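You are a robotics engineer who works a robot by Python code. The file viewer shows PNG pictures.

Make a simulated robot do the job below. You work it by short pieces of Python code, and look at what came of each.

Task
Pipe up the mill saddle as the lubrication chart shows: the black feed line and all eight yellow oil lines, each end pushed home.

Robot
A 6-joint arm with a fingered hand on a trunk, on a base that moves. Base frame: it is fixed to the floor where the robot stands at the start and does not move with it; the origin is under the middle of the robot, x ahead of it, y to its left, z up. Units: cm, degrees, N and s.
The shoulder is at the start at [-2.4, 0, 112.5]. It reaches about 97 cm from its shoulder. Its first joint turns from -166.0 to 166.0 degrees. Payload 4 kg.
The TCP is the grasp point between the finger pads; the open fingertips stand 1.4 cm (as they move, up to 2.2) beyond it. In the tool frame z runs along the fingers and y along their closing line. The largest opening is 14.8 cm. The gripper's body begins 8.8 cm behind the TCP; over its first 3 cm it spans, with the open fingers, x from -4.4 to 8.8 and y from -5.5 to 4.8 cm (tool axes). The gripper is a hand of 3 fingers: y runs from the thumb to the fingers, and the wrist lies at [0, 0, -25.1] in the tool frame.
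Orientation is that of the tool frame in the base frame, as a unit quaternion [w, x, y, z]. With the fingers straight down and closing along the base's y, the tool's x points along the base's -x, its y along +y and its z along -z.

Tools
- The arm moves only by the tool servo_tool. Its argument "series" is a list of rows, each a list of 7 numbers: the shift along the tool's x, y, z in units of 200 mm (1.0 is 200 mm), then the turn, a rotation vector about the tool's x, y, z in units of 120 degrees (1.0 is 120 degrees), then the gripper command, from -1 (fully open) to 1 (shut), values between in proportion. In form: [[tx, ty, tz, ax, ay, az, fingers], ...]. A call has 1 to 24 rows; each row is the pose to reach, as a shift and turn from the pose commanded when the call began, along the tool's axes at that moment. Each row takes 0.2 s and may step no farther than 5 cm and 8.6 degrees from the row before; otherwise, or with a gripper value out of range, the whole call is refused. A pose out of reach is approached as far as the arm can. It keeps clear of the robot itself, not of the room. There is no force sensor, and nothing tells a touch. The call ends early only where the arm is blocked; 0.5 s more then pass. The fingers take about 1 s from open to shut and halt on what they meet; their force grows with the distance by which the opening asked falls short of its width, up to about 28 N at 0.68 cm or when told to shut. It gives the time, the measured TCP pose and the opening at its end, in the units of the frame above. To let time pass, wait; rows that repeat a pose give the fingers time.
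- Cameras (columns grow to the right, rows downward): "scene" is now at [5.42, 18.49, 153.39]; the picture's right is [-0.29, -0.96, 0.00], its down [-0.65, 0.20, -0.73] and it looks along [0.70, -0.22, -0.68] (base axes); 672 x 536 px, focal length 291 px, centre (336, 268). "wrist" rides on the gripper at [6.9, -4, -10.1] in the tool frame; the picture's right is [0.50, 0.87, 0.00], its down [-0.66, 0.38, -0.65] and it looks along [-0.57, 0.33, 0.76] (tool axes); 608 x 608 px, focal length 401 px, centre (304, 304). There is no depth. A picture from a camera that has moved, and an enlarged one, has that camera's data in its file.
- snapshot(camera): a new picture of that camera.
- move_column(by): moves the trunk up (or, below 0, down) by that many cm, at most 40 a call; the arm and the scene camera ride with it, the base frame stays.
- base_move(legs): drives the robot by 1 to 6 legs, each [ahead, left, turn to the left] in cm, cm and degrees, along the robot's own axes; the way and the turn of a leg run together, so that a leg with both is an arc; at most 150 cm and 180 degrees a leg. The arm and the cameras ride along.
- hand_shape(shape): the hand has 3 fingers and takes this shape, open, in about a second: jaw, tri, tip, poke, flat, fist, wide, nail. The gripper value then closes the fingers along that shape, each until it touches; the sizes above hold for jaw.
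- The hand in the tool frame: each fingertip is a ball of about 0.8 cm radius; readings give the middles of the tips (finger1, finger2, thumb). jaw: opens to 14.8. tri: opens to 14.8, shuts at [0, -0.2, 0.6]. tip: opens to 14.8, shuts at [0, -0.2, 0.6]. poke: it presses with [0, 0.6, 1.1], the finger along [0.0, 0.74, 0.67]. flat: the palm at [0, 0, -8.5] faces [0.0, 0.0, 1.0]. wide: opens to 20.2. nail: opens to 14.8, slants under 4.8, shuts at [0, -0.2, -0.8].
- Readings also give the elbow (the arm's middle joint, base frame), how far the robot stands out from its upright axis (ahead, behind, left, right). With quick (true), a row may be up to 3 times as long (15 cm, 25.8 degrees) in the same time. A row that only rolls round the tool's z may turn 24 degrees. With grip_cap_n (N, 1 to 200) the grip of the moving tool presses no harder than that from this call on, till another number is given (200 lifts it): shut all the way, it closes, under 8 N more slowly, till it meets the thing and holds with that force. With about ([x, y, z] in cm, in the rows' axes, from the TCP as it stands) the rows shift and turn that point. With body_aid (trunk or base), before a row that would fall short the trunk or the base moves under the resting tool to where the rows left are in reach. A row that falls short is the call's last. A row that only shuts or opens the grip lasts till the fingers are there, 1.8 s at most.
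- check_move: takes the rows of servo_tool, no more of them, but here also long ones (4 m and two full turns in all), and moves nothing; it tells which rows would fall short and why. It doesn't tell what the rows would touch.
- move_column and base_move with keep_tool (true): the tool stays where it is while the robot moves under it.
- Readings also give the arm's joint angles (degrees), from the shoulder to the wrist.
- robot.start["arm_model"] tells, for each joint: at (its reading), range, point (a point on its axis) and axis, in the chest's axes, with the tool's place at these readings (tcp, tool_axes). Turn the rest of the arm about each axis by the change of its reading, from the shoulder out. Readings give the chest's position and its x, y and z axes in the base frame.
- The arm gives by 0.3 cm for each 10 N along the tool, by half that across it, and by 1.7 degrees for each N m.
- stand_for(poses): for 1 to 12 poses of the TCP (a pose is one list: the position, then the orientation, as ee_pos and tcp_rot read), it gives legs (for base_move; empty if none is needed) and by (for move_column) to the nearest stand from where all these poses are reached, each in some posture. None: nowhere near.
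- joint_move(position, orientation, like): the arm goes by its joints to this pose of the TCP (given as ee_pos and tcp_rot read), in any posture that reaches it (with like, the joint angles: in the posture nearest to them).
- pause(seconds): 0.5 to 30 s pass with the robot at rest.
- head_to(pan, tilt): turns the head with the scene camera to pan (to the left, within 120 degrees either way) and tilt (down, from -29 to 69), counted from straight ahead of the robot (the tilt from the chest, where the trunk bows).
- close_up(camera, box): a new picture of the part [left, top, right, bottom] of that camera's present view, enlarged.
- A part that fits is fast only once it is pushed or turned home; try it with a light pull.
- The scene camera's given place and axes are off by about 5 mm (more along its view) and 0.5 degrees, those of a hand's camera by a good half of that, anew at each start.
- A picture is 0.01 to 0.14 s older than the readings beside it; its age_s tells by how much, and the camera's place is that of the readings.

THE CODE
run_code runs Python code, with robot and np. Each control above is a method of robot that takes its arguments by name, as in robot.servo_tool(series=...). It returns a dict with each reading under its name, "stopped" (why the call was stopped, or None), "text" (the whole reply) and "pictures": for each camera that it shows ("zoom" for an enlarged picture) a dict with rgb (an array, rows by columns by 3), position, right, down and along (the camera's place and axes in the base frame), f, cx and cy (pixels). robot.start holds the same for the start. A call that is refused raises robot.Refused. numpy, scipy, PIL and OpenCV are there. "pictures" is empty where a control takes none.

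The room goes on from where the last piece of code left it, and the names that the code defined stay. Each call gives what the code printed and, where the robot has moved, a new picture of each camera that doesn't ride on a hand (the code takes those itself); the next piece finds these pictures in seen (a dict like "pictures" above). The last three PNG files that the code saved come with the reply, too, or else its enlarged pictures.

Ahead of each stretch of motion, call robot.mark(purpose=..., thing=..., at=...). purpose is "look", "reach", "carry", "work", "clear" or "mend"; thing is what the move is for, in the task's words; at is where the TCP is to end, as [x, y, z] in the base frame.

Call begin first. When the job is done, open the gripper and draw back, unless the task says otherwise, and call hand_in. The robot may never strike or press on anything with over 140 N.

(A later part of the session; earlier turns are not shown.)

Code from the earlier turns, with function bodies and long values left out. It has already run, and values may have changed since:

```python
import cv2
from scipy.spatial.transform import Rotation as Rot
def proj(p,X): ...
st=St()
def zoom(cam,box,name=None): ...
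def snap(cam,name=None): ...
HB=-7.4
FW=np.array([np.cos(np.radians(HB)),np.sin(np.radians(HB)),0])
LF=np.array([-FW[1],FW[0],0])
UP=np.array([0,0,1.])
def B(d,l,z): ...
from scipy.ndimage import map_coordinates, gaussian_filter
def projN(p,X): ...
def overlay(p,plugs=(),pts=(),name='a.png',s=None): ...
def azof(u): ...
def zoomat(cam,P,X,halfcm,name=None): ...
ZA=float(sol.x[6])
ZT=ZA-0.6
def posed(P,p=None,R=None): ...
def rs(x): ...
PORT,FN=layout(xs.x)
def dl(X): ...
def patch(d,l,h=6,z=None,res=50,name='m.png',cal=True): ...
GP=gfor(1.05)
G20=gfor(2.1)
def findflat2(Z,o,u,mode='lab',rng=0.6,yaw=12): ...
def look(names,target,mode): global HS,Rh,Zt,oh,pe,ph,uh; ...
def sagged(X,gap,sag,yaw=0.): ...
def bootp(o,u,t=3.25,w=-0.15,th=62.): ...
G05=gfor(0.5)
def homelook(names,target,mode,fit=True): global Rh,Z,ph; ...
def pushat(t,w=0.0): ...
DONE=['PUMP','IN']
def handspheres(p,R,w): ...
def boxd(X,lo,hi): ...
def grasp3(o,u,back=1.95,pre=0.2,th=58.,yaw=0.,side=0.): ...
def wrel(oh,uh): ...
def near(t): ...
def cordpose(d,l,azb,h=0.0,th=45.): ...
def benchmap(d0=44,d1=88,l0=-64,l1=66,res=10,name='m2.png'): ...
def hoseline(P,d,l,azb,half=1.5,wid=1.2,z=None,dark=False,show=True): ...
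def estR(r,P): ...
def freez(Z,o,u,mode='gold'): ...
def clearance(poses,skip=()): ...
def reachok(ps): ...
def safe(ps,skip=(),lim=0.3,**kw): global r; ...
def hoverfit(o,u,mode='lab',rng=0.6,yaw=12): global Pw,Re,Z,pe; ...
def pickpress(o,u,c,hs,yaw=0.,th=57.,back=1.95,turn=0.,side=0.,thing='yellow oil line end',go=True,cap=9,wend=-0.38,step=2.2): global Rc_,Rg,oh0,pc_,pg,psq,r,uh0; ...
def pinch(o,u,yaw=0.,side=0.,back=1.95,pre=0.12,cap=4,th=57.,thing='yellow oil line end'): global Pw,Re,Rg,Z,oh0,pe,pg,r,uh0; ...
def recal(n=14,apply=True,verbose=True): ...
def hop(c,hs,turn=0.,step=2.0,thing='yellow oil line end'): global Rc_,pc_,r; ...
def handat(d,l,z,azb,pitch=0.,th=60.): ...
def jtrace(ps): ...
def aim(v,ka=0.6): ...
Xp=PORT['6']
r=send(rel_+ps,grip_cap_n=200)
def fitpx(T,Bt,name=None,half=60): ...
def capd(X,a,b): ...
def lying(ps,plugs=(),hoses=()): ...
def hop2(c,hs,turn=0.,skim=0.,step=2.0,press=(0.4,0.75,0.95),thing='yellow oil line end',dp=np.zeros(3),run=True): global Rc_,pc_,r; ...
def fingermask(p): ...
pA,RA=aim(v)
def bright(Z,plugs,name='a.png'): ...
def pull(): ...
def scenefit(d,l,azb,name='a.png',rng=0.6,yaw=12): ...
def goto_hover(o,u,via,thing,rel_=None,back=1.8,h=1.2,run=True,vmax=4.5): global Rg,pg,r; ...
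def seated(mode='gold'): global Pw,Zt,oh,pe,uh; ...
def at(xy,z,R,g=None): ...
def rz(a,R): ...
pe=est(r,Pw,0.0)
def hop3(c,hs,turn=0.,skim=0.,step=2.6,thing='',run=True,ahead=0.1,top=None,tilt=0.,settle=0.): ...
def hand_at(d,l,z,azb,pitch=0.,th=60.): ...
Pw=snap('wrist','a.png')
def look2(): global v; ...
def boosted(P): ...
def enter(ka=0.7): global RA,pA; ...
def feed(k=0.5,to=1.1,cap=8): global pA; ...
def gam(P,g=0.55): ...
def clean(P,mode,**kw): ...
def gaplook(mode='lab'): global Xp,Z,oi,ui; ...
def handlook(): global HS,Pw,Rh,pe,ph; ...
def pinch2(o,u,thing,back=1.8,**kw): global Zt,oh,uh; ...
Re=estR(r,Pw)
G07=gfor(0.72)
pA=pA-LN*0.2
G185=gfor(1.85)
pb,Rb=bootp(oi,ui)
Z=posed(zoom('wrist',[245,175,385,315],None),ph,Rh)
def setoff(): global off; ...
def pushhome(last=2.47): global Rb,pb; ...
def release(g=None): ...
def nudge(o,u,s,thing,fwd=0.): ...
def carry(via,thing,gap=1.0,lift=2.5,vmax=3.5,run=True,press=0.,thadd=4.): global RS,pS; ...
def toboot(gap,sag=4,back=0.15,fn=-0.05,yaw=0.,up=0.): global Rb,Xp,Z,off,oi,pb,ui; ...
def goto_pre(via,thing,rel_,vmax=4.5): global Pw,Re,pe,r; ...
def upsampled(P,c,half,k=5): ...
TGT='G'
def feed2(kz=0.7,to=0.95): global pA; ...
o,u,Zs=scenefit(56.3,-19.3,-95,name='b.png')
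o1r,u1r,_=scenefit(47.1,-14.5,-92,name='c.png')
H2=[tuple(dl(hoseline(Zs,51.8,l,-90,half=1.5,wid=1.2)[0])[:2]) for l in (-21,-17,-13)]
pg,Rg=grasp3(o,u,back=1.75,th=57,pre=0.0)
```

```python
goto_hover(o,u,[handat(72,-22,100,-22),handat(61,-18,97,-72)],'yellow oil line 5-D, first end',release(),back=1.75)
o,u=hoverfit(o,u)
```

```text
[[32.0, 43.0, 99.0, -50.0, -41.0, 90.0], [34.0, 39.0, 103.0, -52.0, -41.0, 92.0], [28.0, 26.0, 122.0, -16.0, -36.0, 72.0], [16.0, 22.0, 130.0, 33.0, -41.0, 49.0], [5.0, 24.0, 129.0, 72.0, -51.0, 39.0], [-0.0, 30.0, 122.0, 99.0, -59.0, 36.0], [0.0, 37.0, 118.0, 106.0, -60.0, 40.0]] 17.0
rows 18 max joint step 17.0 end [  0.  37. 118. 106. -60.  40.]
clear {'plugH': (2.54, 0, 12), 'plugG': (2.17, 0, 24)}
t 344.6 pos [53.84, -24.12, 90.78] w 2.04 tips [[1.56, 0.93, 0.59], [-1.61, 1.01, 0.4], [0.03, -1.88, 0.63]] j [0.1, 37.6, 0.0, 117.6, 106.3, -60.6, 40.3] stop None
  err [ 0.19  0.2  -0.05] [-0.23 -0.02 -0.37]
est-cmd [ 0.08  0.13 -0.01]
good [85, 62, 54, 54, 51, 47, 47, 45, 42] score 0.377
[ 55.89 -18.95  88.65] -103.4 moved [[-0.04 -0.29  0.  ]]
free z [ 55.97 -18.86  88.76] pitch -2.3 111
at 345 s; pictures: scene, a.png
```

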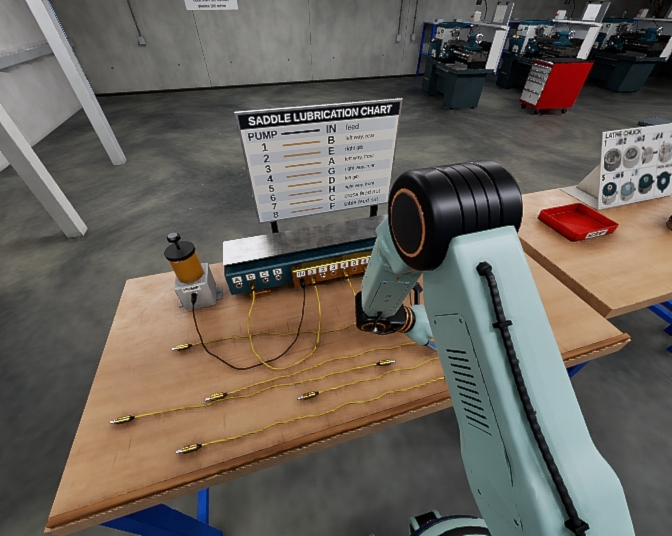

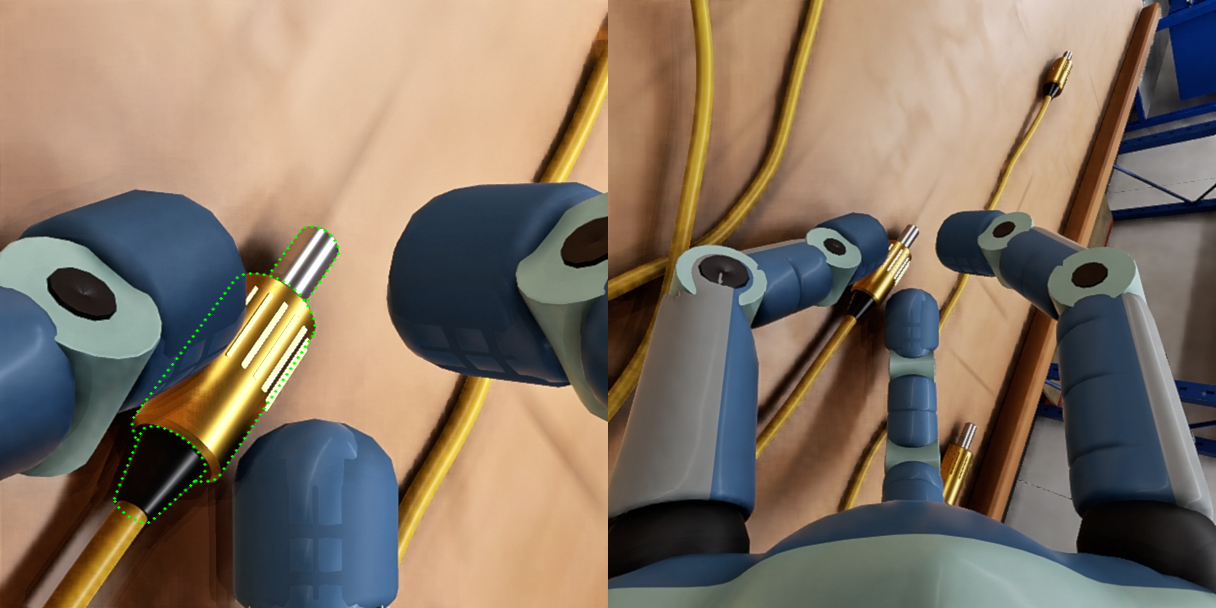

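```python
def wristfit(o,u,name='b.png',mode='gold',rng=0.45,yaw=6):
    Pp=posed(Pw,pe,Re);c=np.array(proj(Pp,o-u*1.1));z=(o-Pp['position'])@Pp['along'];h=max(51,3.0*401/z);c=np.clip(c,h,608-h)
    Zz=posed(zoom('wrist',[c[0]-h,c[1]-h,c[0]+h,c[1]+h]),pe,Re);a,b=findflat2(Zz,o,u,mode,rng,yaw);print(dl(a).round(2),round(azof(b)-HB,1));overlay(Zz,[(a,b)],name=name);return a,b
o1w,u1w=wristfit(o1r-FW*0.2,u1r)
u[2]=0;u/=np.linalg.norm(u);o[2]=ZA
pinch2(o,u,'yellow oil line 5-D, first end',back=1.75)
```

```text
good [88, 77, 56, 55, 54, 43, 42, 41, 37] score 0.247
[ 46.75 -14.13  88.64] -92.0
rows 5 max joint step 1.3 end [  0.  39. 116. 107. -61.  41.]
clear {}
t 346.4 pos [53.75, -24.24, 89.66] w 1.45 tips [[0.73, 0.48, 0.32], [-1.2, 0.95, 0.53], [0.01, -1.3, 0.52]] j [0.4, 39.5, 0.0, 116.1, 107.3, -60.8, 41.0] stop None
  err [0.26 0.01 0.02] [-0.14 -0.21  0.13]
lag [0.24 0.01 0.05] tips [[-1.1, 0.19, 1.51], [-1.67, -1.2, 0.31], [-1.73, 1.37, 0.21]] half 1.29 R1 0.76 swivel 0.22
s0 0.12 th,yaw,back,w,s [58.43 -0.47  1.81  0.21  0.13] {'good': 89, 'spigot': 30, 'of': 99} [89, 76, 72, 66, 63, 17]
tips rel plug [[-1.2, 0.12, 1.57], [-1.74, -1.27, 0.36], [-1.77, 1.3, 0.24]]
width 1.45
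at 346 s; pictures: scene, b.png, a.png
```

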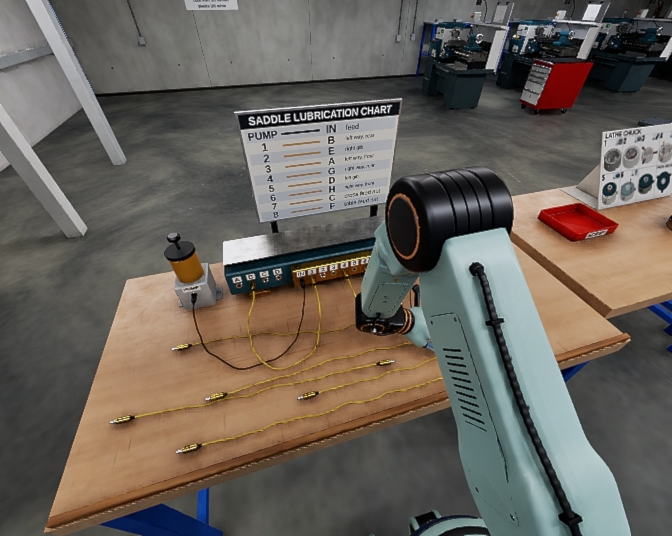

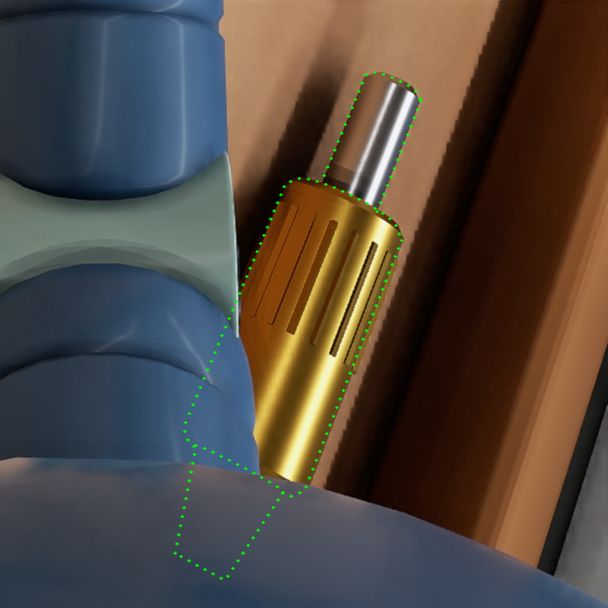

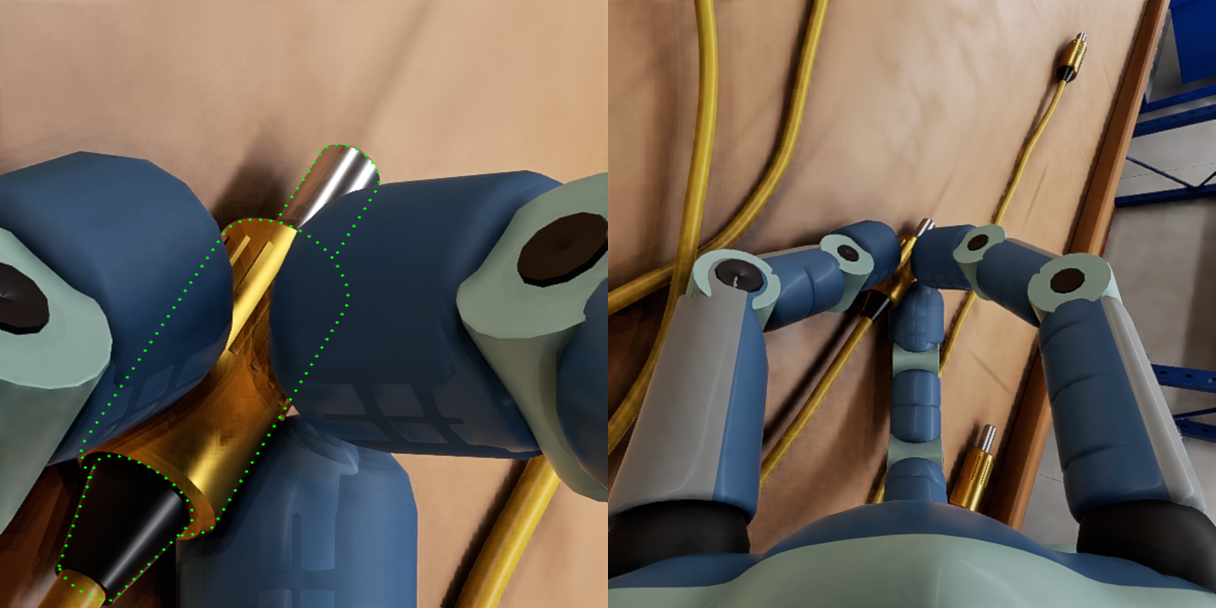

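```python
Pp=posed(Pw,pe,Re);Zz=posed(zoom('wrist',[330,330,530,530]),pe,Re)
overlay(Zz,pts=[B(d,l,ZT+z) for l in (-14,-17) for d,z in [(44.2,0),(44.2,1.2),(44.2,2.0),(42.7,1.2)]],name='a.png')
def lipclear(ps,h=1.3):
    m=9
    for p,R,g in ps:
        X,rad=handspheres(p,R,(1-g)*7.4);Y=np.c_[X@FW,X@LF,X[:,2]];m=min(m,(boxd(Y,np.array([42.6,-63,80]),np.array([44.2,70,ZT+h]))-rad).min())
    return round(m,2)
for turn in (0,-8,-14,-20): ps=hop3(o1w-u1w*1.3,1.2,turn=turn,step=3.6,ahead=0,run=False);print(turn,lipclear(ps))
reachok(ps)
```

```text
[[0.0, 1.35], [0.7, 2.1], [4.11, 2.55], [8.11, 2.55], [10.31, 2.55], [10.31, 2.05], [10.31, 1.62], [10.31, 1.35]]
0 -0.21
[[0.0, 1.35], [0.7, 2.1], [4.11, 2.55], [8.11, 2.55], [10.31, 2.55], [10.31, 2.05], [10.31, 1.62], [10.31, 1.35]]
-8 -0.01
[[0.0, 1.35], [0.7, 2.1], [4.11, 2.55], [8.11, 2.55], [10.31, 2.55], [10.31, 2.05], [10.31, 1.62], [10.31, 1.35]]
-14 0.26
[[0.0, 1.35], [0.7, 2.1], [3.1, 2.55], [5.93, 2.55], [8.76, 2.55], [10.31, 2.55], [10.31, 2.05], [10.31, 1.62], [10.31, 1.35]]
-20 0.55
rows 9 max joint step 5.2 end [ -2.  37. 121. 127. -65.  47.]
at 346 s; pictures: scene, a.png
```

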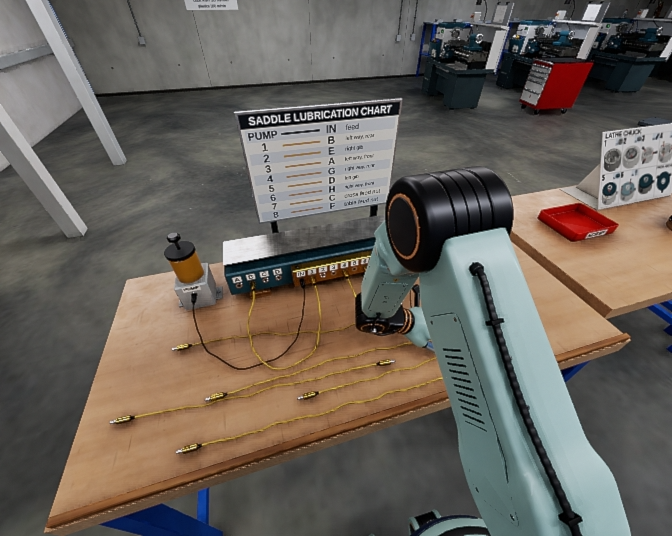

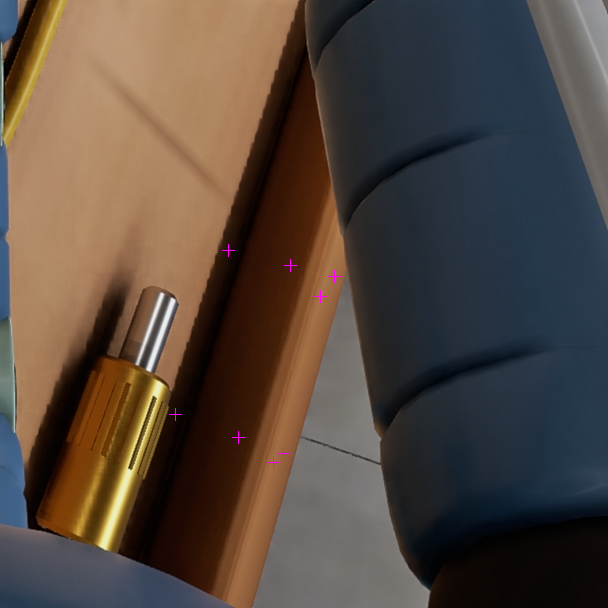

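```python
ps=hop3(o1w-u1w*1.3+FW*0.03,1.2,turn=-12,step=3.6,ahead=0,settle=0.1,run=False);ps.append((ps[-1][0]-UP*0.13,ps[-1][1],GP))
robot.mark(purpose='carry',thing='yellow oil line 5-D, first end (seat it deeper in the fingers)',at=ps[-1][0].tolist());safe(ps);seated();print('width',r['width'])
```

```text
[[0.0, 0.6], [0.0, 1.35], [0.7, 2.1], [4.1, 2.55], [8.09, 2.55], [10.29, 2.55], [10.29, 2.05], [10.29, 1.62], [10.29, 1.35]]
rows 10 max joint step 4.6 end [ -4.  36. 126. 120. -62.  49.]
clear {}
t 348.9 pos [44.77, -18.65, 90.22] w 1.35 tips [[0.93, 0.48, 0.47], [-1.13, 0.74, 0.58], [-0.03, -1.4, 0.57]] j [-4.6, 35.8, 0.0, 126.0, 119.7, -62.5, 49.4] stop None
  err [-0.05  0.1   0.07] [-0.13 -0.02 -0.09]
lag [-0.04  0.13  0.14]
s0 0.01 th,yaw,back,w,s [65.45  5.84  1.92 -0.46  0.  ] {'good': 79, 'spigot': 18, 'of': 99} [79, 78, 78, 61, 52, 26]
tips rel plug [[-1.24, 0.03, 1.19], [-1.59, -1.19, -0.46], [-2.07, 1.23, -0.38]]
width 1.35
at 349 s; pictures: scene, a.png
```

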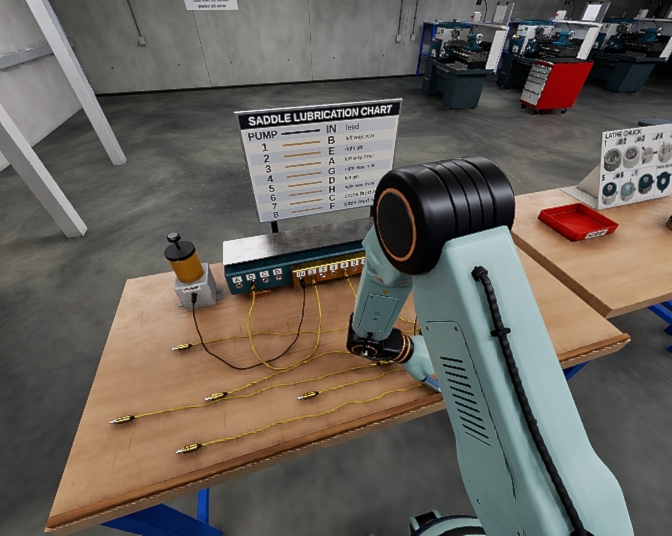

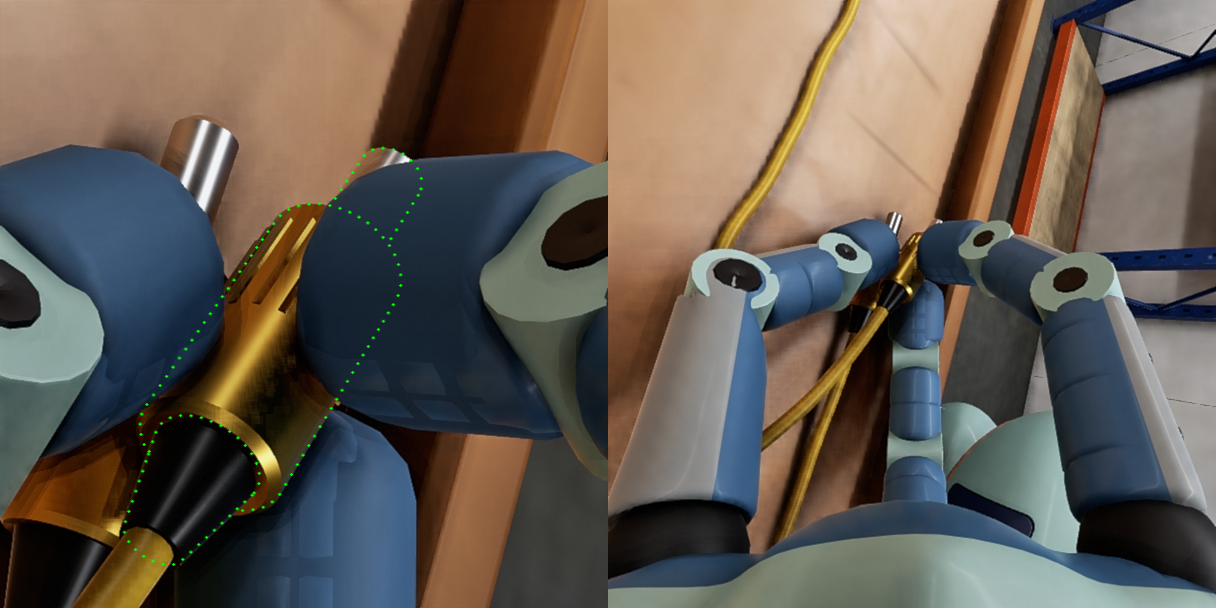

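```python
Re=estR(r,Pw);Z2=posed(zoom('wrist',[300,130,460,290]),pe,Re)
def ray2(P,px):
    v=P['right']*(px[0]-P['cx'])/P['f']+P['down']*(px[1]-P['cy'])/P['f']+P['along'];return np.array([P['position']@FW,P['position'][2]-ZT]),np.array([v@FW,v[2]])
def prof(P,l,name):
    c=np.array([P['position']@FW,P['position'][2]-ZT]);zs=np.arange(-1.5,3.5,0.02);X=np.array([B(43.1,l,ZT+z) for z in zs]);uv=(projN(P,X)-0.5).astype(np.float32)
    im=cv2.remap(np.asarray(P['rgb']).astype(np.float32),uv[None,:,0],uv[None,:,1],cv2.INTER_LINEAR)[0];g=np.log(im.sum(1)+10);dg=gaussian_filter(g,1.0,order=1)
    pk=[i for i in range(2,len(zs)-2) if abs(dg[i])>0.012 and abs(dg[i])>=abs(dg[i-1]) and abs(dg[i])>abs(dg[i+1])]
    print(name,'cam',c.round(2),[(round(zs[i],2),round(float(dg[i]),3)) for i in pk]);return c
c1=prof(Zz,-14.5,'far');c2=prof(Z2,-19,'near')
overlay(Z2,pts=[B(43.1,-19,ZT+z) for z in (0,1,2)],name='a.png');overlay(Zz,pts=[B(43.1,-14.5,ZT+z) for z in (0,1,2)],name='b.png')
```

```text
far cam [64.26 10.86] [(np.float64(-1.22), 0.148), (np.float64(-0.96), -0.159), (np.float64(-0.8), -0.259), (np.float64(-0.62), -0.065), (np.float64(-0.5), -0.084), (np.float64(-0.44), -0.118), (np.float64(-0.34), -0.118), (np.float64(-0.26), 0.208), (np.float64(-0.14), 0.054), (np.float64(-0.04), -0.024), (np.float64(0.02), 0.034), (np.float64(0.12), 0.024), (np.float64(0.26), 0.052), (np.float64(0.48), 0.016), (np.float64(0.54), 0.02), (np.float64(0.66), 0.024), (np.float64(0.78), 0.027), (np.float64(0.88), 0.059), (np.float64(0.98), 0.161), (np.float64(1.18), 0.056), (np.float64(1.28), 0.043), (np.float64(1.58), -0.022), (np.float64(1.66), -0.025), (np.float64(1.78), -0.052), (np.float64(1.9), -0.125), (np.float64(1.96), 0.046), (np.float64(2.0), -0.022), (np.float64(2.08), 0.077), (np.float64(2.12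), -0.024), (np.float64(2.16), 0.072), (np.float64(2.22), -0.062), (np.float64(2.3), -0.07), (np.float64(2.36), 0.069), (np.float64(2.44), -0.089), (np.float64(2.48), 0.045), (np.float64(2.54), 0.077), (np.float64(2.62), -0.094), (np.float64(2.68), 0.033), (np.float64(2.76), 0.03), (np.float64(2.82), -0.08), (np.float64(2.9), 0.07), (np.float64(2.98), -0.016), (np.float64(3.04), -0.038), (np.float64(3.12), -0.121), (np.float64(3.24), -0.027)]
near cam [55.71 11.46] [(np.float64(-1.38), -0.233), (np.float64(-1.06), -0.018), (np.float64(-0.98), -0.062), (np.float64(-0.8), -0.12), (np.float64(-0.7), -0.075), (np.float64(-0.58), 0.166), (np.float64(-0.38), 0.016), (np.float64(-0.12), 0.015), (np.float64(-0.04), 0.02), (np.float64(0.06), 0.026), (np.float64(0.26), 0.013), (np.float64(0.34), 0.012), (np.float64(0.38), 0.014), (np.float64(0.62), 0.045), (np.float64(0.74), 0.137), (np.float64(1.0), 0.018), (np.float64(1.1), 0.071), (np.float64(1.2), 0.015), (np.float64(1.86), -0.238), (np.float64(2.06), 0.016), (np.float64(2.12), 0.017), (np.float64(2.24), 0.023), (np.float64(2.78), -0.356), (np.float64(2.88), 0.016), (np.float64(2.96), -0.015), (np.float64(3.06), -0.037), (np.float64(3.14), 0.386), (np.float64(3.22), 0.021), (np.float64(3.28), -0.028)]
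at 349 s; pictures: a.png, b.png
```

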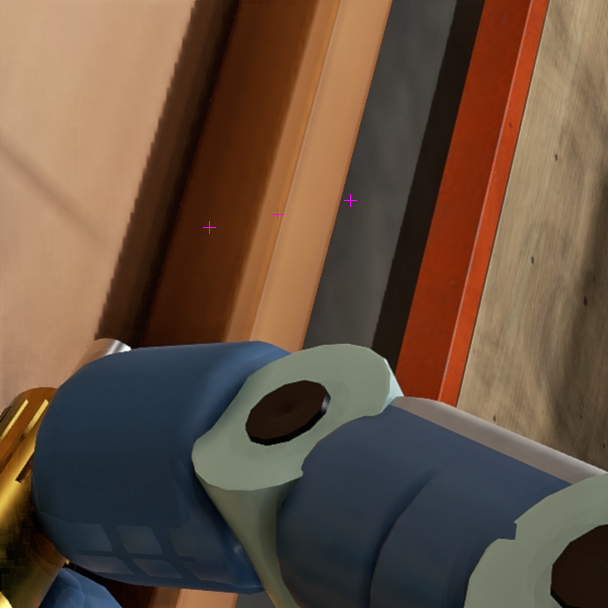

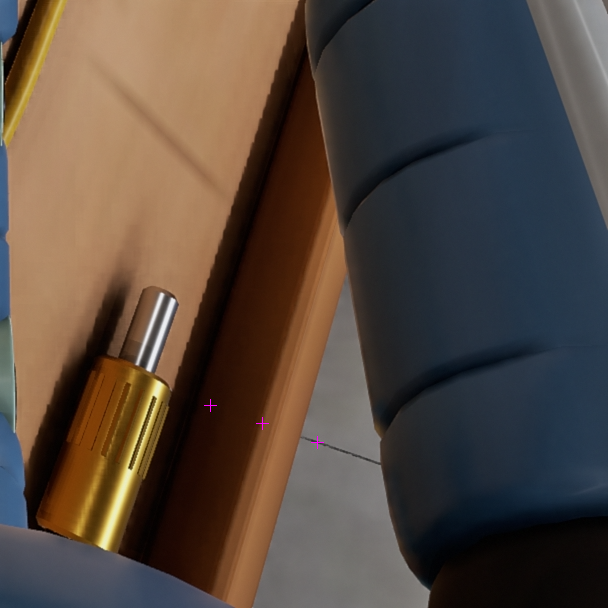

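```python
TGT='5'
carry([handat(51,-10,97,-86),handat(61,-5,100,-48),handat(71,-1.5,98.5,-14)],'yellow oil line 5-D, end to port 5',thadd=4)
benchmap()
```

```text
[[-5.0, 36.0, 126.0, 120.0, -62.0, 49.0], [-9.0, 28.0, 130.0, 114.0, -65.0, 45.0], [-14.0, 22.0, 136.0, 100.0, -64.0, 43.0], [-15.0, 18.0, 139.0, 82.0, -58.0, 41.0], [-10.0, 17.0, 140.0, 58.0, -51.0, 44.0], [-1.0, 19.0, 137.0, 25.0, -45.0, 52.0], [8.0, 30.0, 132.0, -10.0, -57.0, 63.0], [10.0, 38.0, 123.0, -18.0, -58.0, 65.0]] 12.5
rows 21 max joint step 12.5 end [ 10.  38. 123. -18. -58.  65.]
clear {'plug6': (0.99, 20, 13), 'plug4': (1.2, 20, 24), 'manifold': (2.61, 20, 0)}
t 353.6 pos [77.07, -10.86, 94.16] w 1.1 tips [[0.85, 0.45, 0.46], [-1.37, 0.76, 0.6], [-0.03, -1.33, 0.65]] j [10.3, 37.8, 0.0, 123.2, -17.8, -58.4, 65.2] stop None
  err [-0.28  0.03 -0.05] [ 0.15 -0.06 -0.12]
[('3', np.float64(1.02)), ('5', np.float64(1.01)), ('7', np.float64(1.02)), ('8', np.float64(1.02))]
dp [-0.02  0.03 -0.02] dr [ 0.21 -0.02  0.  ] res [0.2, -0.2, -0.2, 0.3, -0.0, 0.1, 0.0, -0.2]
s0 0.10 th,yaw,back,w,s [70.98  3.01  2.02 -0.2   0.09] {'good': 81, 'spigot': 22, 'of': 96} [81, 61, 59, 59, 53, 50]
tip: depth -1.08 left 0.08 up -0.46 yaw 2.8 pitch -2.0
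lag [-0.18  0.   -0.08] width 1.1
at 354 s; pictures: scene, a.png, m2.png
```

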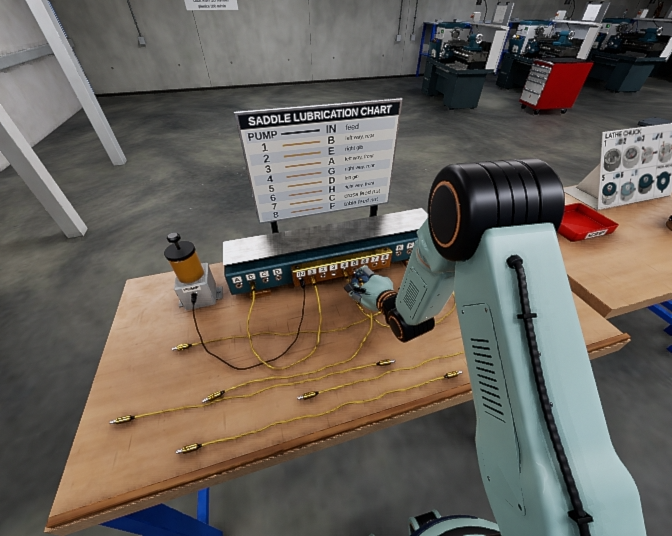

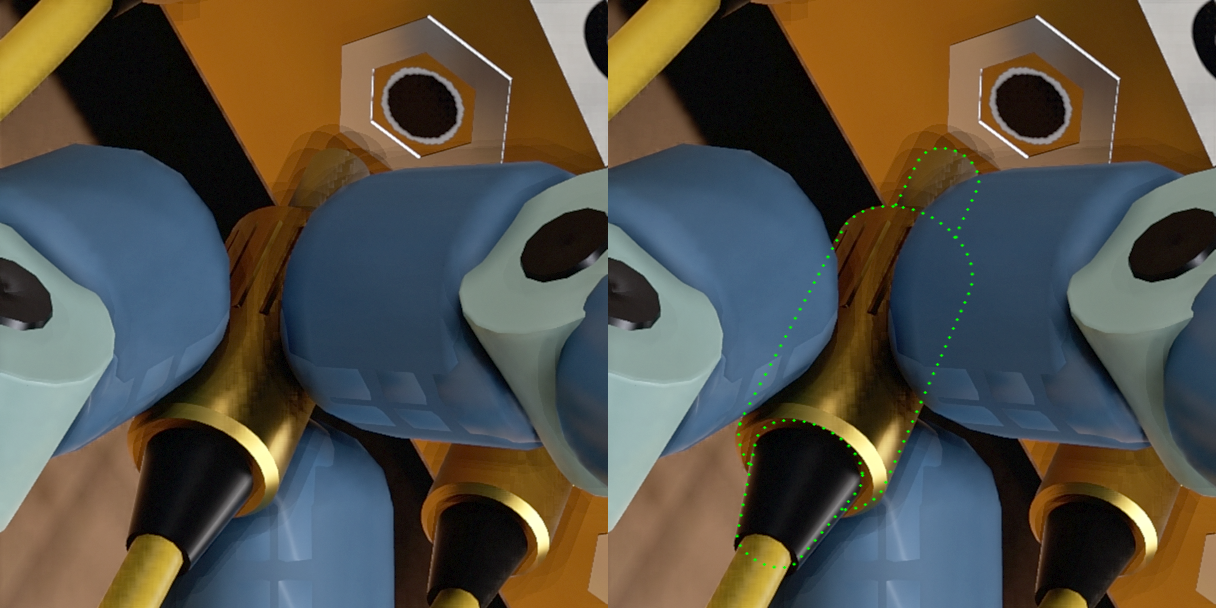

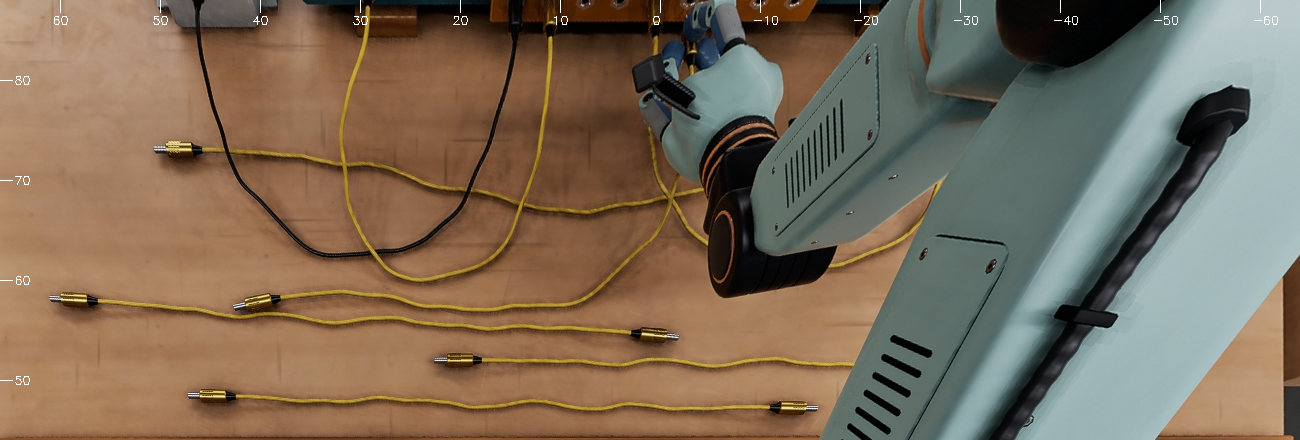

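```python
enter(ka=0.9)
```

```text
rows 3 max joint step 4.7 end [  9.  39. 121. -13. -58.  64.]
clear {'manifold': (1.28, 2, 0), 'plug6': (0.24, 2, 14), 'plug4': (0.35, 2, 26)}
t 355.1 pos [78.43, -10.96, 94.24] w 1.1 tips [[0.84, 0.54, 0.52], [-1.66, 0.63, 0.76], [-0.05, -1.42, 0.62]] j [8.5, 38.9, 0.0, 121.6, -12.9, -59.0, 64.2] stop None
  err [-0.27  0.03 -0.32] [0.39 0.2  0.01]
[('3', np.float64(1.01)), ('7', np.float64(1.02)), ('8', np.float64(1.03))]
dp [-0.09  0.03 -0.06] dr [ 0.34 -0.03 -0.12] res [0.1, -0.1, 0.1, 0.4, -0.2, -0.2]
s0 0.09 th,yaw,back,w,s [68.72  3.16  1.93 -0.16  0.08] {'good': 71, 'spigot': 10, 'of': 88} [71, 70, 63, 63, 61, 36]
tip: depth 0.08 left -0.01 up -0.08 yaw 0.0 pitch 2.0
lag [-0.31  0.   -0.26] width 1.1
at 355 s; pictures: scene, a.png
```

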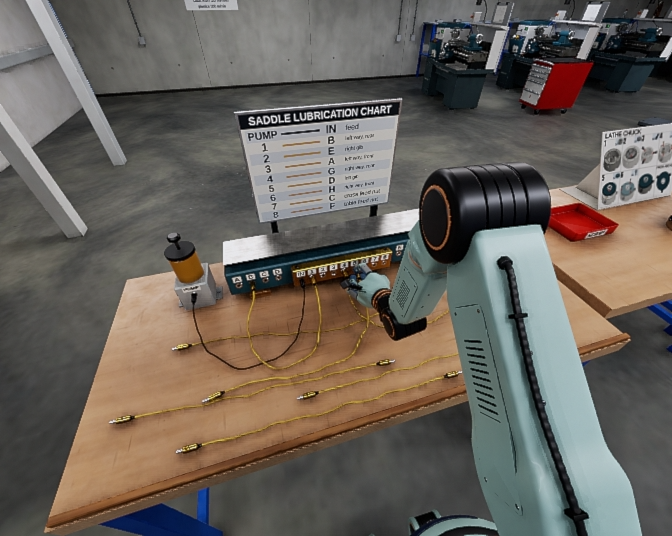

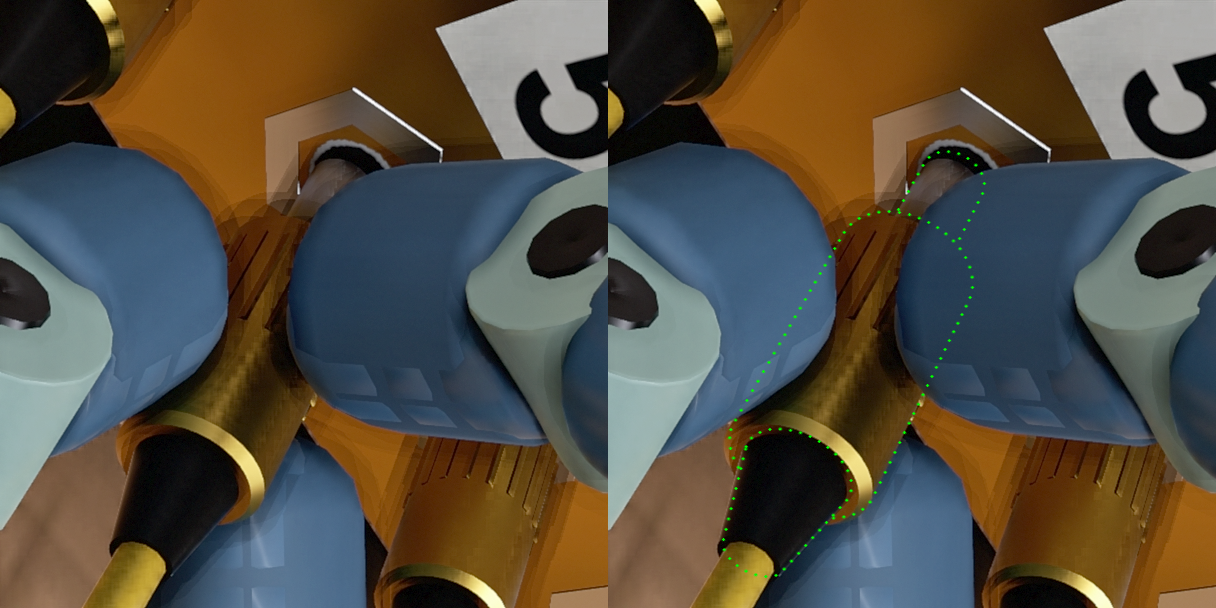

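```python
pA=pA+UP*0.2
safe([(pA+FN*0.35,RA,G07),(pA+FN*0.6,RA,G07),(pA+FN*0.85,RA,G07)],lim=-0.5,grip_cap_n=8);handlook();gaplook()
Ps=snap('scene');zoomat('scene',Ps,PORT['5']-FN*4,8,'b.png')
```

```text
rows 3 max joint step 0.8 end [  8.  39. 120. -13. -58.  64.]
clear {'manifold': (0.79, 2, 0), 'plug6': (-0.04, 2, 15), 'plug4': (0.18, 2, 27)}
t 356.4 pos [78.77, -10.82, 94.67] w 1.0 tips [[0.49, 0.26, 0.26], [-1.55, 0.38, 0.71], [-0.01, -1.14, 0.52]] j [8.2, 38.6, 0.0, 121.0, -12.7, -58.1, 64.4] stop None
  err [-0.48  0.24 -0.09] [ 0.31  0.21 -0.32]
dp [-0.    0.   -0.06] dr [ 0.4  -0.04 -0.15] res [0.2, -0.1, 0.0, 0.3, -0.2, -0.2]
['3', '7', '8'] lag [-0.51  0.16 -0.23] width 1.0
gap 0.97 sag 0.1 yaw -2.3 {'n': 169, 'good': 38, 'rms': 0.0066209407938999515} 0.19
tips [[-1.6, 0.12, 1.16], [-1.71, -1.0, -0.65], [-1.86, 1.1, -0.04]]
at 356 s; pictures: scene, a.png, b.png
```

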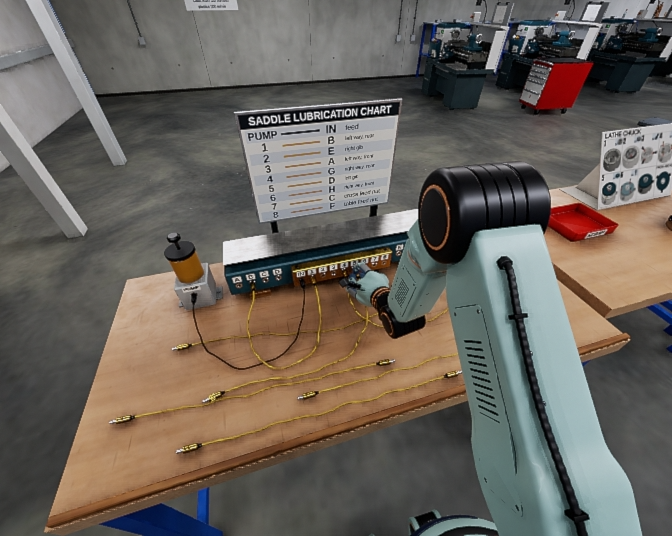

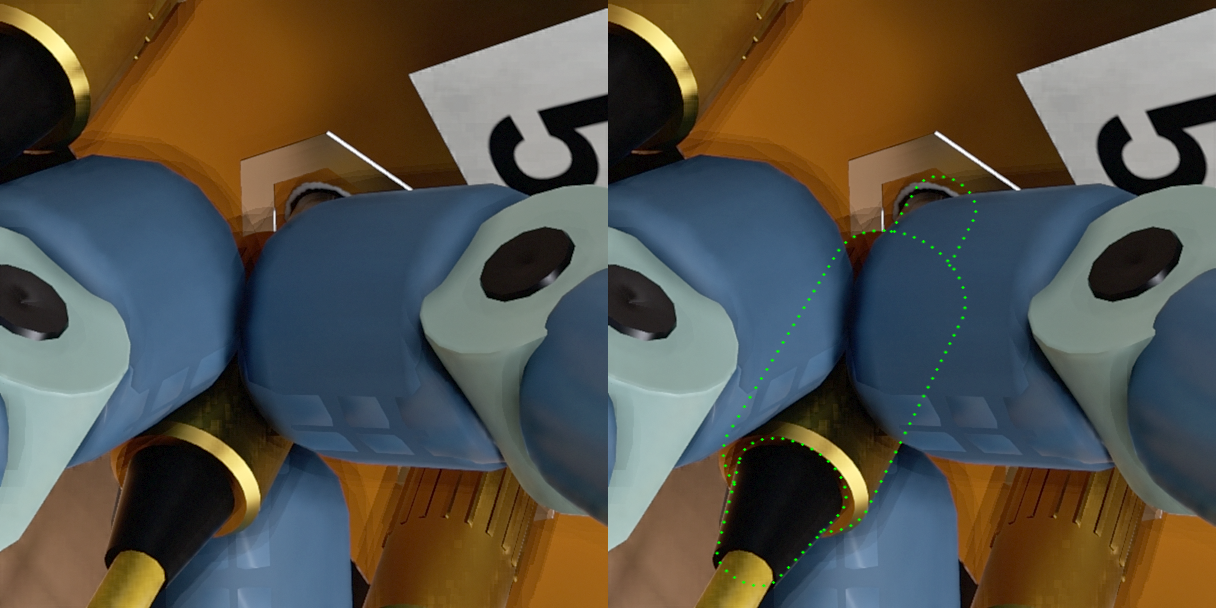

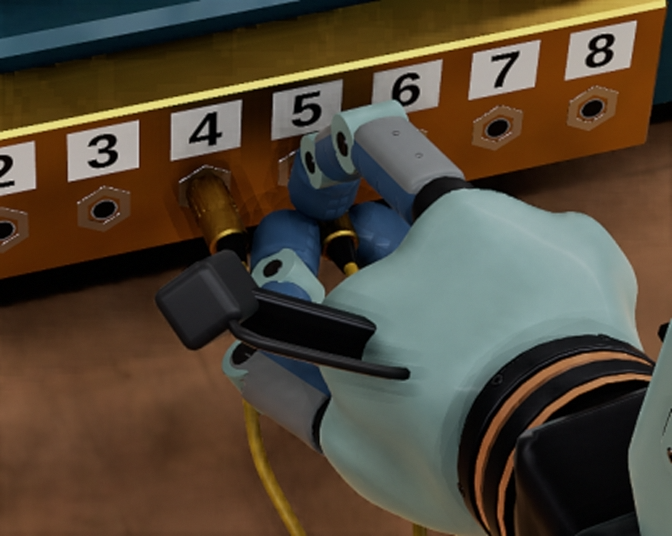

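```python
toboot(0.97,4.5,back=0.38,fn=-0.12,yaw=-2)
```

```text
rows 3 max joint step 6.4 end [  7.  34. 122.  -8. -46.  64.]
clear {'manifold': (0.98, 0, 0), 'plug6': (-0.09, 0, 14), 'plug4': (0.05, 0, 26)}
t 357.4 pos [77.36, -10.86, 93.97] w 1.79 tips [[1.55, 0.88, 0.59], [-1.38, 0.98, 0.59], [-0.04, -1.79, 0.58]] j [6.7, 34.2, 0.0, 122.4, -8.4, -46.3, 63.7] stop None
  err [-0.07 -0.05 -0.06] [ 0.04 -0.    0.02]
dp [0.05 0.07 0.06] dr [ 0.13 -0.03  0.16] res [0.0, -0.2, -0.1, 0.4, 0.0, 0.1, 0.0, -0.3]
['3', '5', '7', '8'] lag [-0.02  0.08 -0.01] width 1.79
gap 0.38 sag -3.2 yaw -12.1 {'n': 161, 'good': 19, 'rms': 0.006335161546542718} 0.085
at 357 s; pictures: scene, a.png
```

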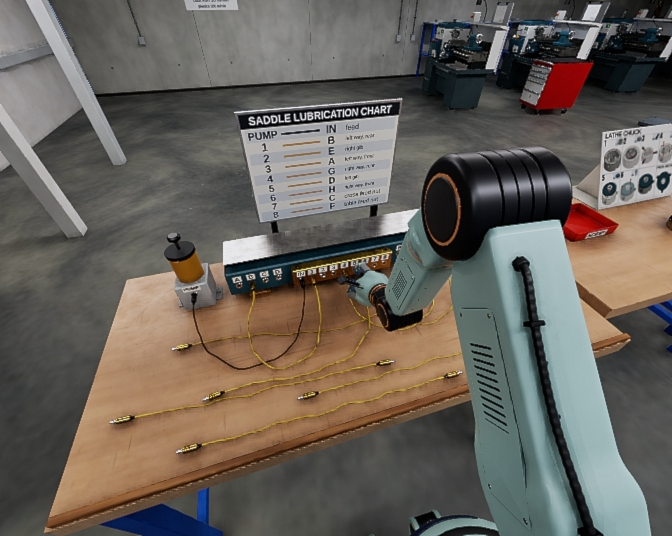

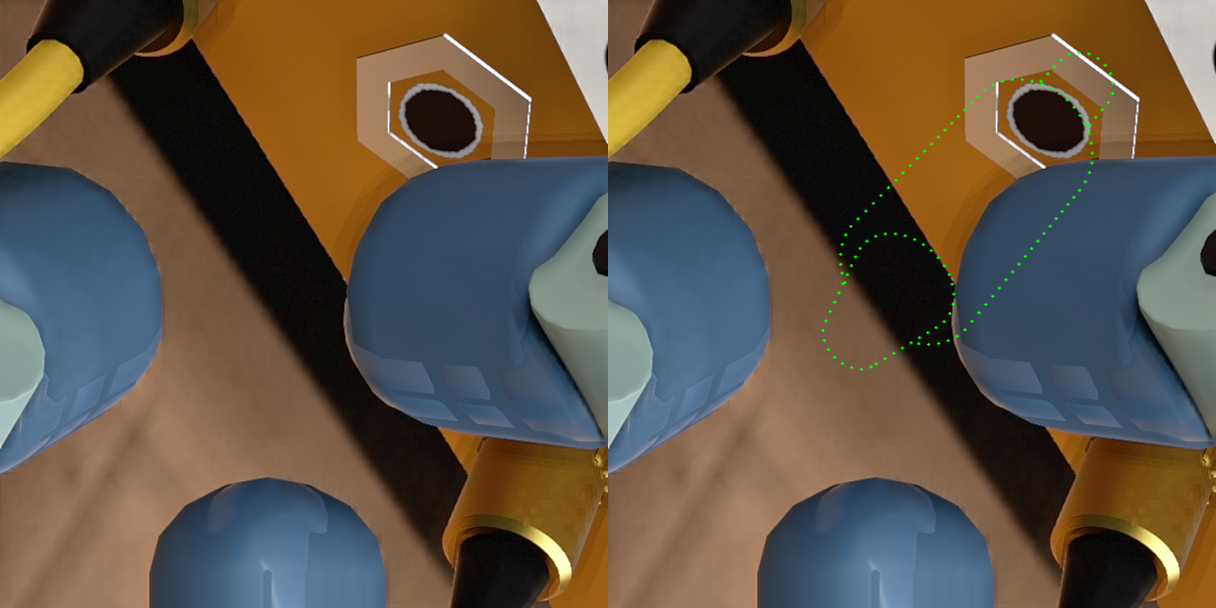

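```python
Pw=snap('wrist','a.png');patch(76,0,h=11,res=35)
```

```text
at 357 s; pictures: a.png, m.png
```

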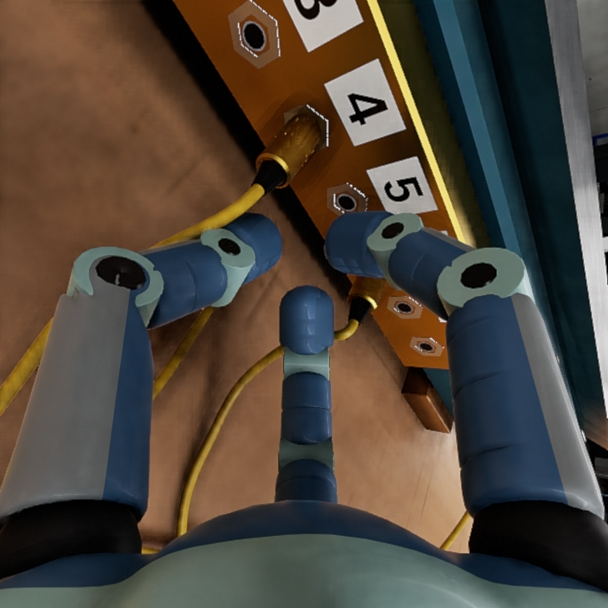

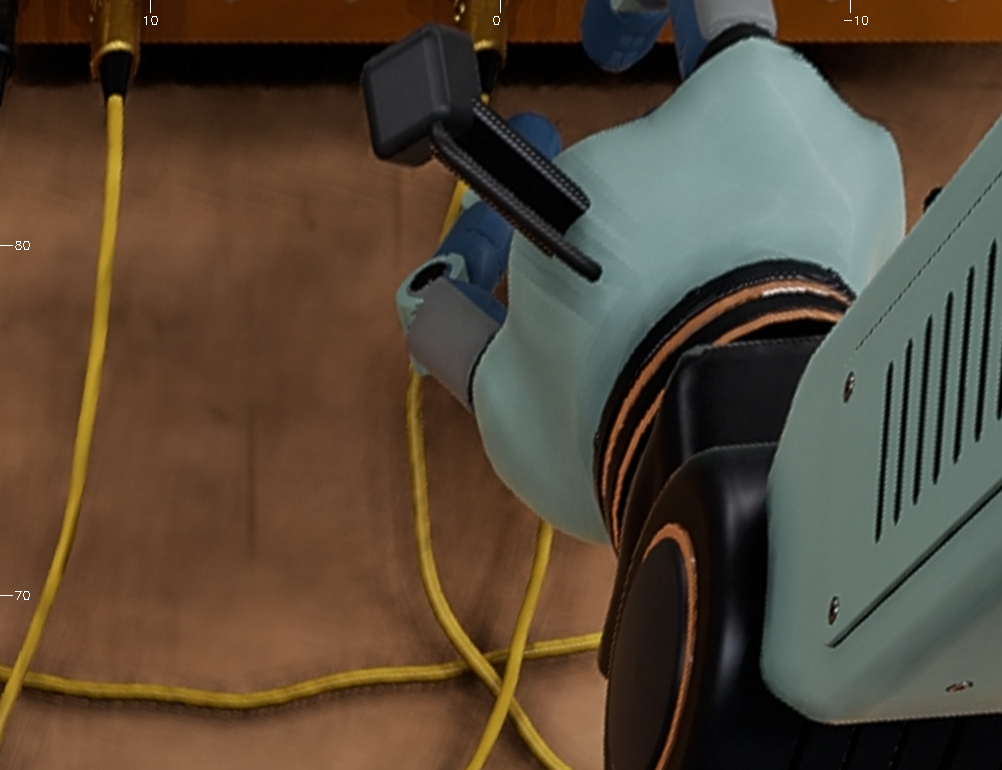

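```python
o,u,Zs=scenefit(57.5,41.5,102,name='b.png');o1l,u1l,_=scenefit(48.4,45.9,88,name='c.png');o3l,u3l,_=scenefit(58,59.6,87,name=None)
patch(58,42,h=12,res=35)
```

```text
good [115, 94, 66, 63, 51, 44, 30, 26, 24] score 0.74
[57.59 41.38 88.64] az bench 97.2
good [108, 61, 51, 47, 45, 38, 31, 28, 25] score 0.713
[48.37 45.78 88.64] az bench 88.7
good [101, 76, 54, 52, 46, 44, 44, 37, 34] score 0.726
[57.99 59.5  88.64] az bench 86.7
at 357 s; pictures: b.png, c.png, m.png
```

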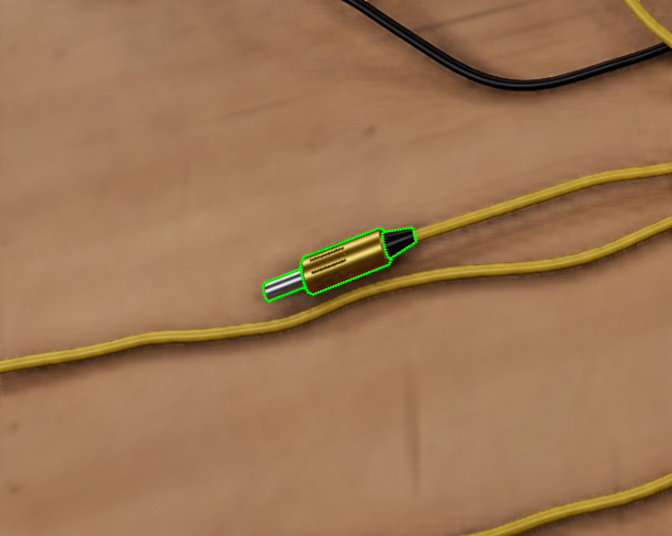

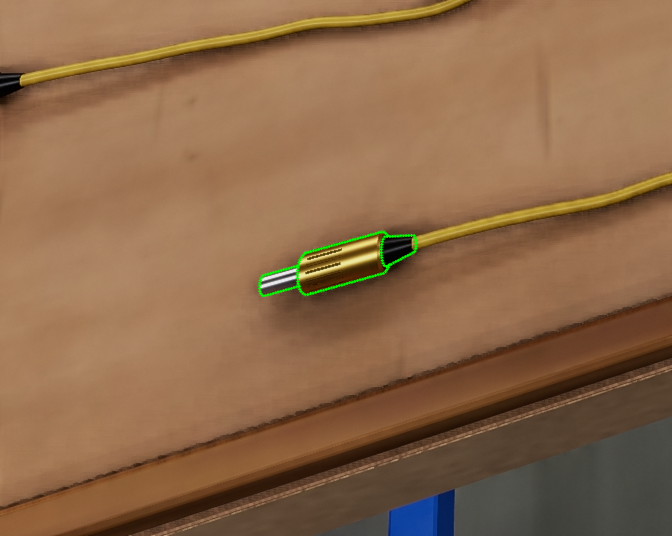

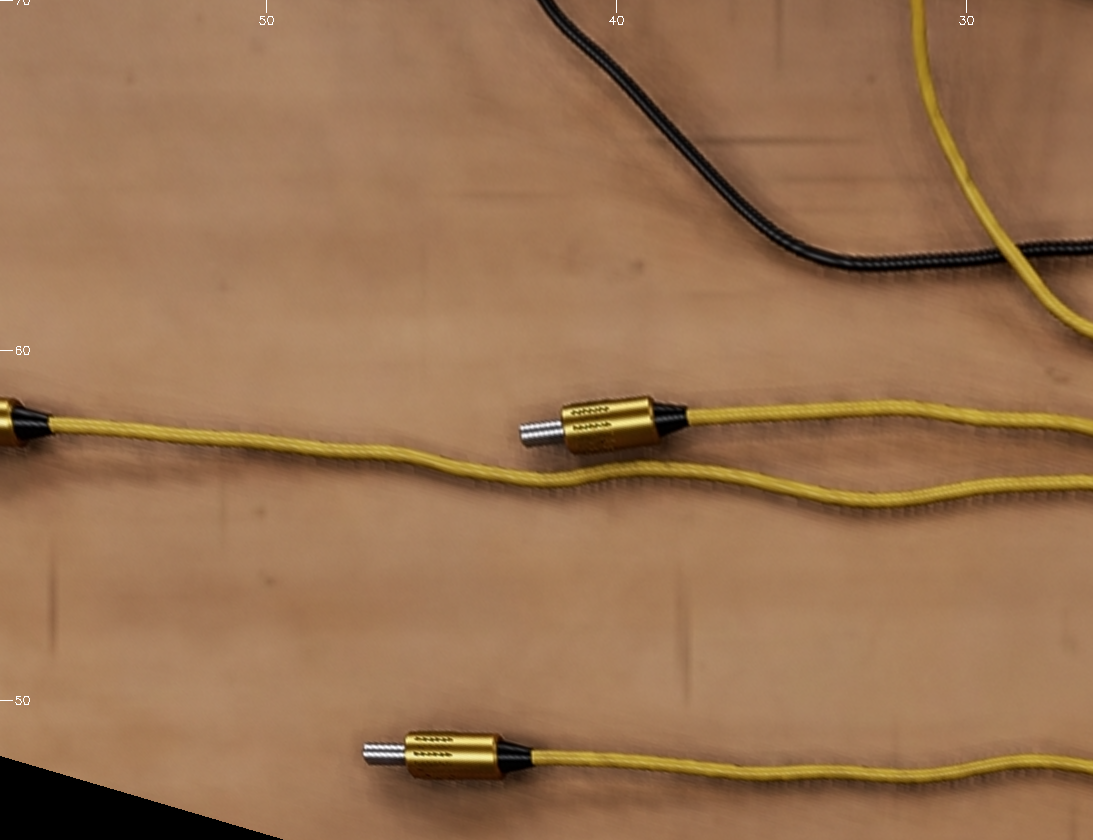

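```python
H3=[(57.4,49),(56.9,45.5),(56.2,42),(56.6,39),(56.3,36.5),(55.7,33)];HK=[(68.5,40.3),(64.5,36.9),(63.2,35.3),(62.5,33.3),(62.6,30)]
n=np.cross(u,UP)
for s in (1.6,2.0,2.3,2.6,3.0):
    pg,Rg=grasp3(o+n*s,rz(-4,Rot.identity()).apply(u),back=1.75,th=57,pre=0.0);print(s,end=' ');lying([(pg,Rg,G20)],hoses=[H3,HK])
p0=st.p.copy();rel_=[(p0+UP*0.9-FN*0.3,Rb,G185),(p0+UP*3-FN*1.4,Rb,G185)]
goto_hover(o,u,[handat(72,6,101,10),handat(63,28,99,62)],'other end of yellow oil line 5-D',rel_,back=1.4,h=1.4)
o,u=hoverfit(o,u);benchmap()
```

```text
1.6 lying {'hose0': (-0.26, 0, 27), 'hose1': (0.36, 0, 18)}
2.0 lying {'hose0': (-0.08, 0, 27), 'hose1': (0.24, 0, 18)}
2.3 lying {'hose0': (0.1, 0, 29), 'hose1': (0.19, 0, 18)}
2.6 lying {'hose0': (0.27, 0, 29), 'hose1': (0.17, 0, 18)}
3.0 lying {'hose0': (0.51, 0, 30), 'hose1': (0.15, 0, 17)}
[[7.0, 34.0, 122.0, -8.0, -46.0, 64.0], [6.0, 26.0, 128.0, -11.0, -43.0, 65.0], [2.0, 17.0, 135.0, -28.0, -41.0, 71.0], [-2.0, 18.0, 134.0, -51.0, -46.0, 77.0], [-8.0, 23.0, 128.0, -70.0, -49.0, 83.0], [-14.0, 32.0, 116.0, -90.0, -52.0, 89.0], [-18.0, 41.0, 109.0, -96.0, -53.0, 89.0]] 8.7
rows 18 max joint step 8.7 end [-18.  41. 109. -96. -53.  89.]
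clear {}
t 361.4 pos [62.18, 31.97, 91.15] w 2.01 tips [[1.63, 0.91, 0.58], [-1.57, 0.85, 0.65], [0.01, -1.85, 0.65]] j [-18.0, 40.3, 0.0, 109.1, -95.8, -53.5, 88.3] stop None
  err [-0.25 -0.18  0.12] [-0.03 -0.06  0.25]
est-cmd [-0.11 -0.13  0.09]
good [109, 74, 52, 45, 43, 42, 38, 33, 30] score 0.415
[57.64 41.5  88.64] 89.1 moved [[ 0.11 -0.07 -0.  ]]
free z [57.62 41.46 88.68] pitch -2.1 109
at 361 s; pictures: scene, a.png, m2.png
```

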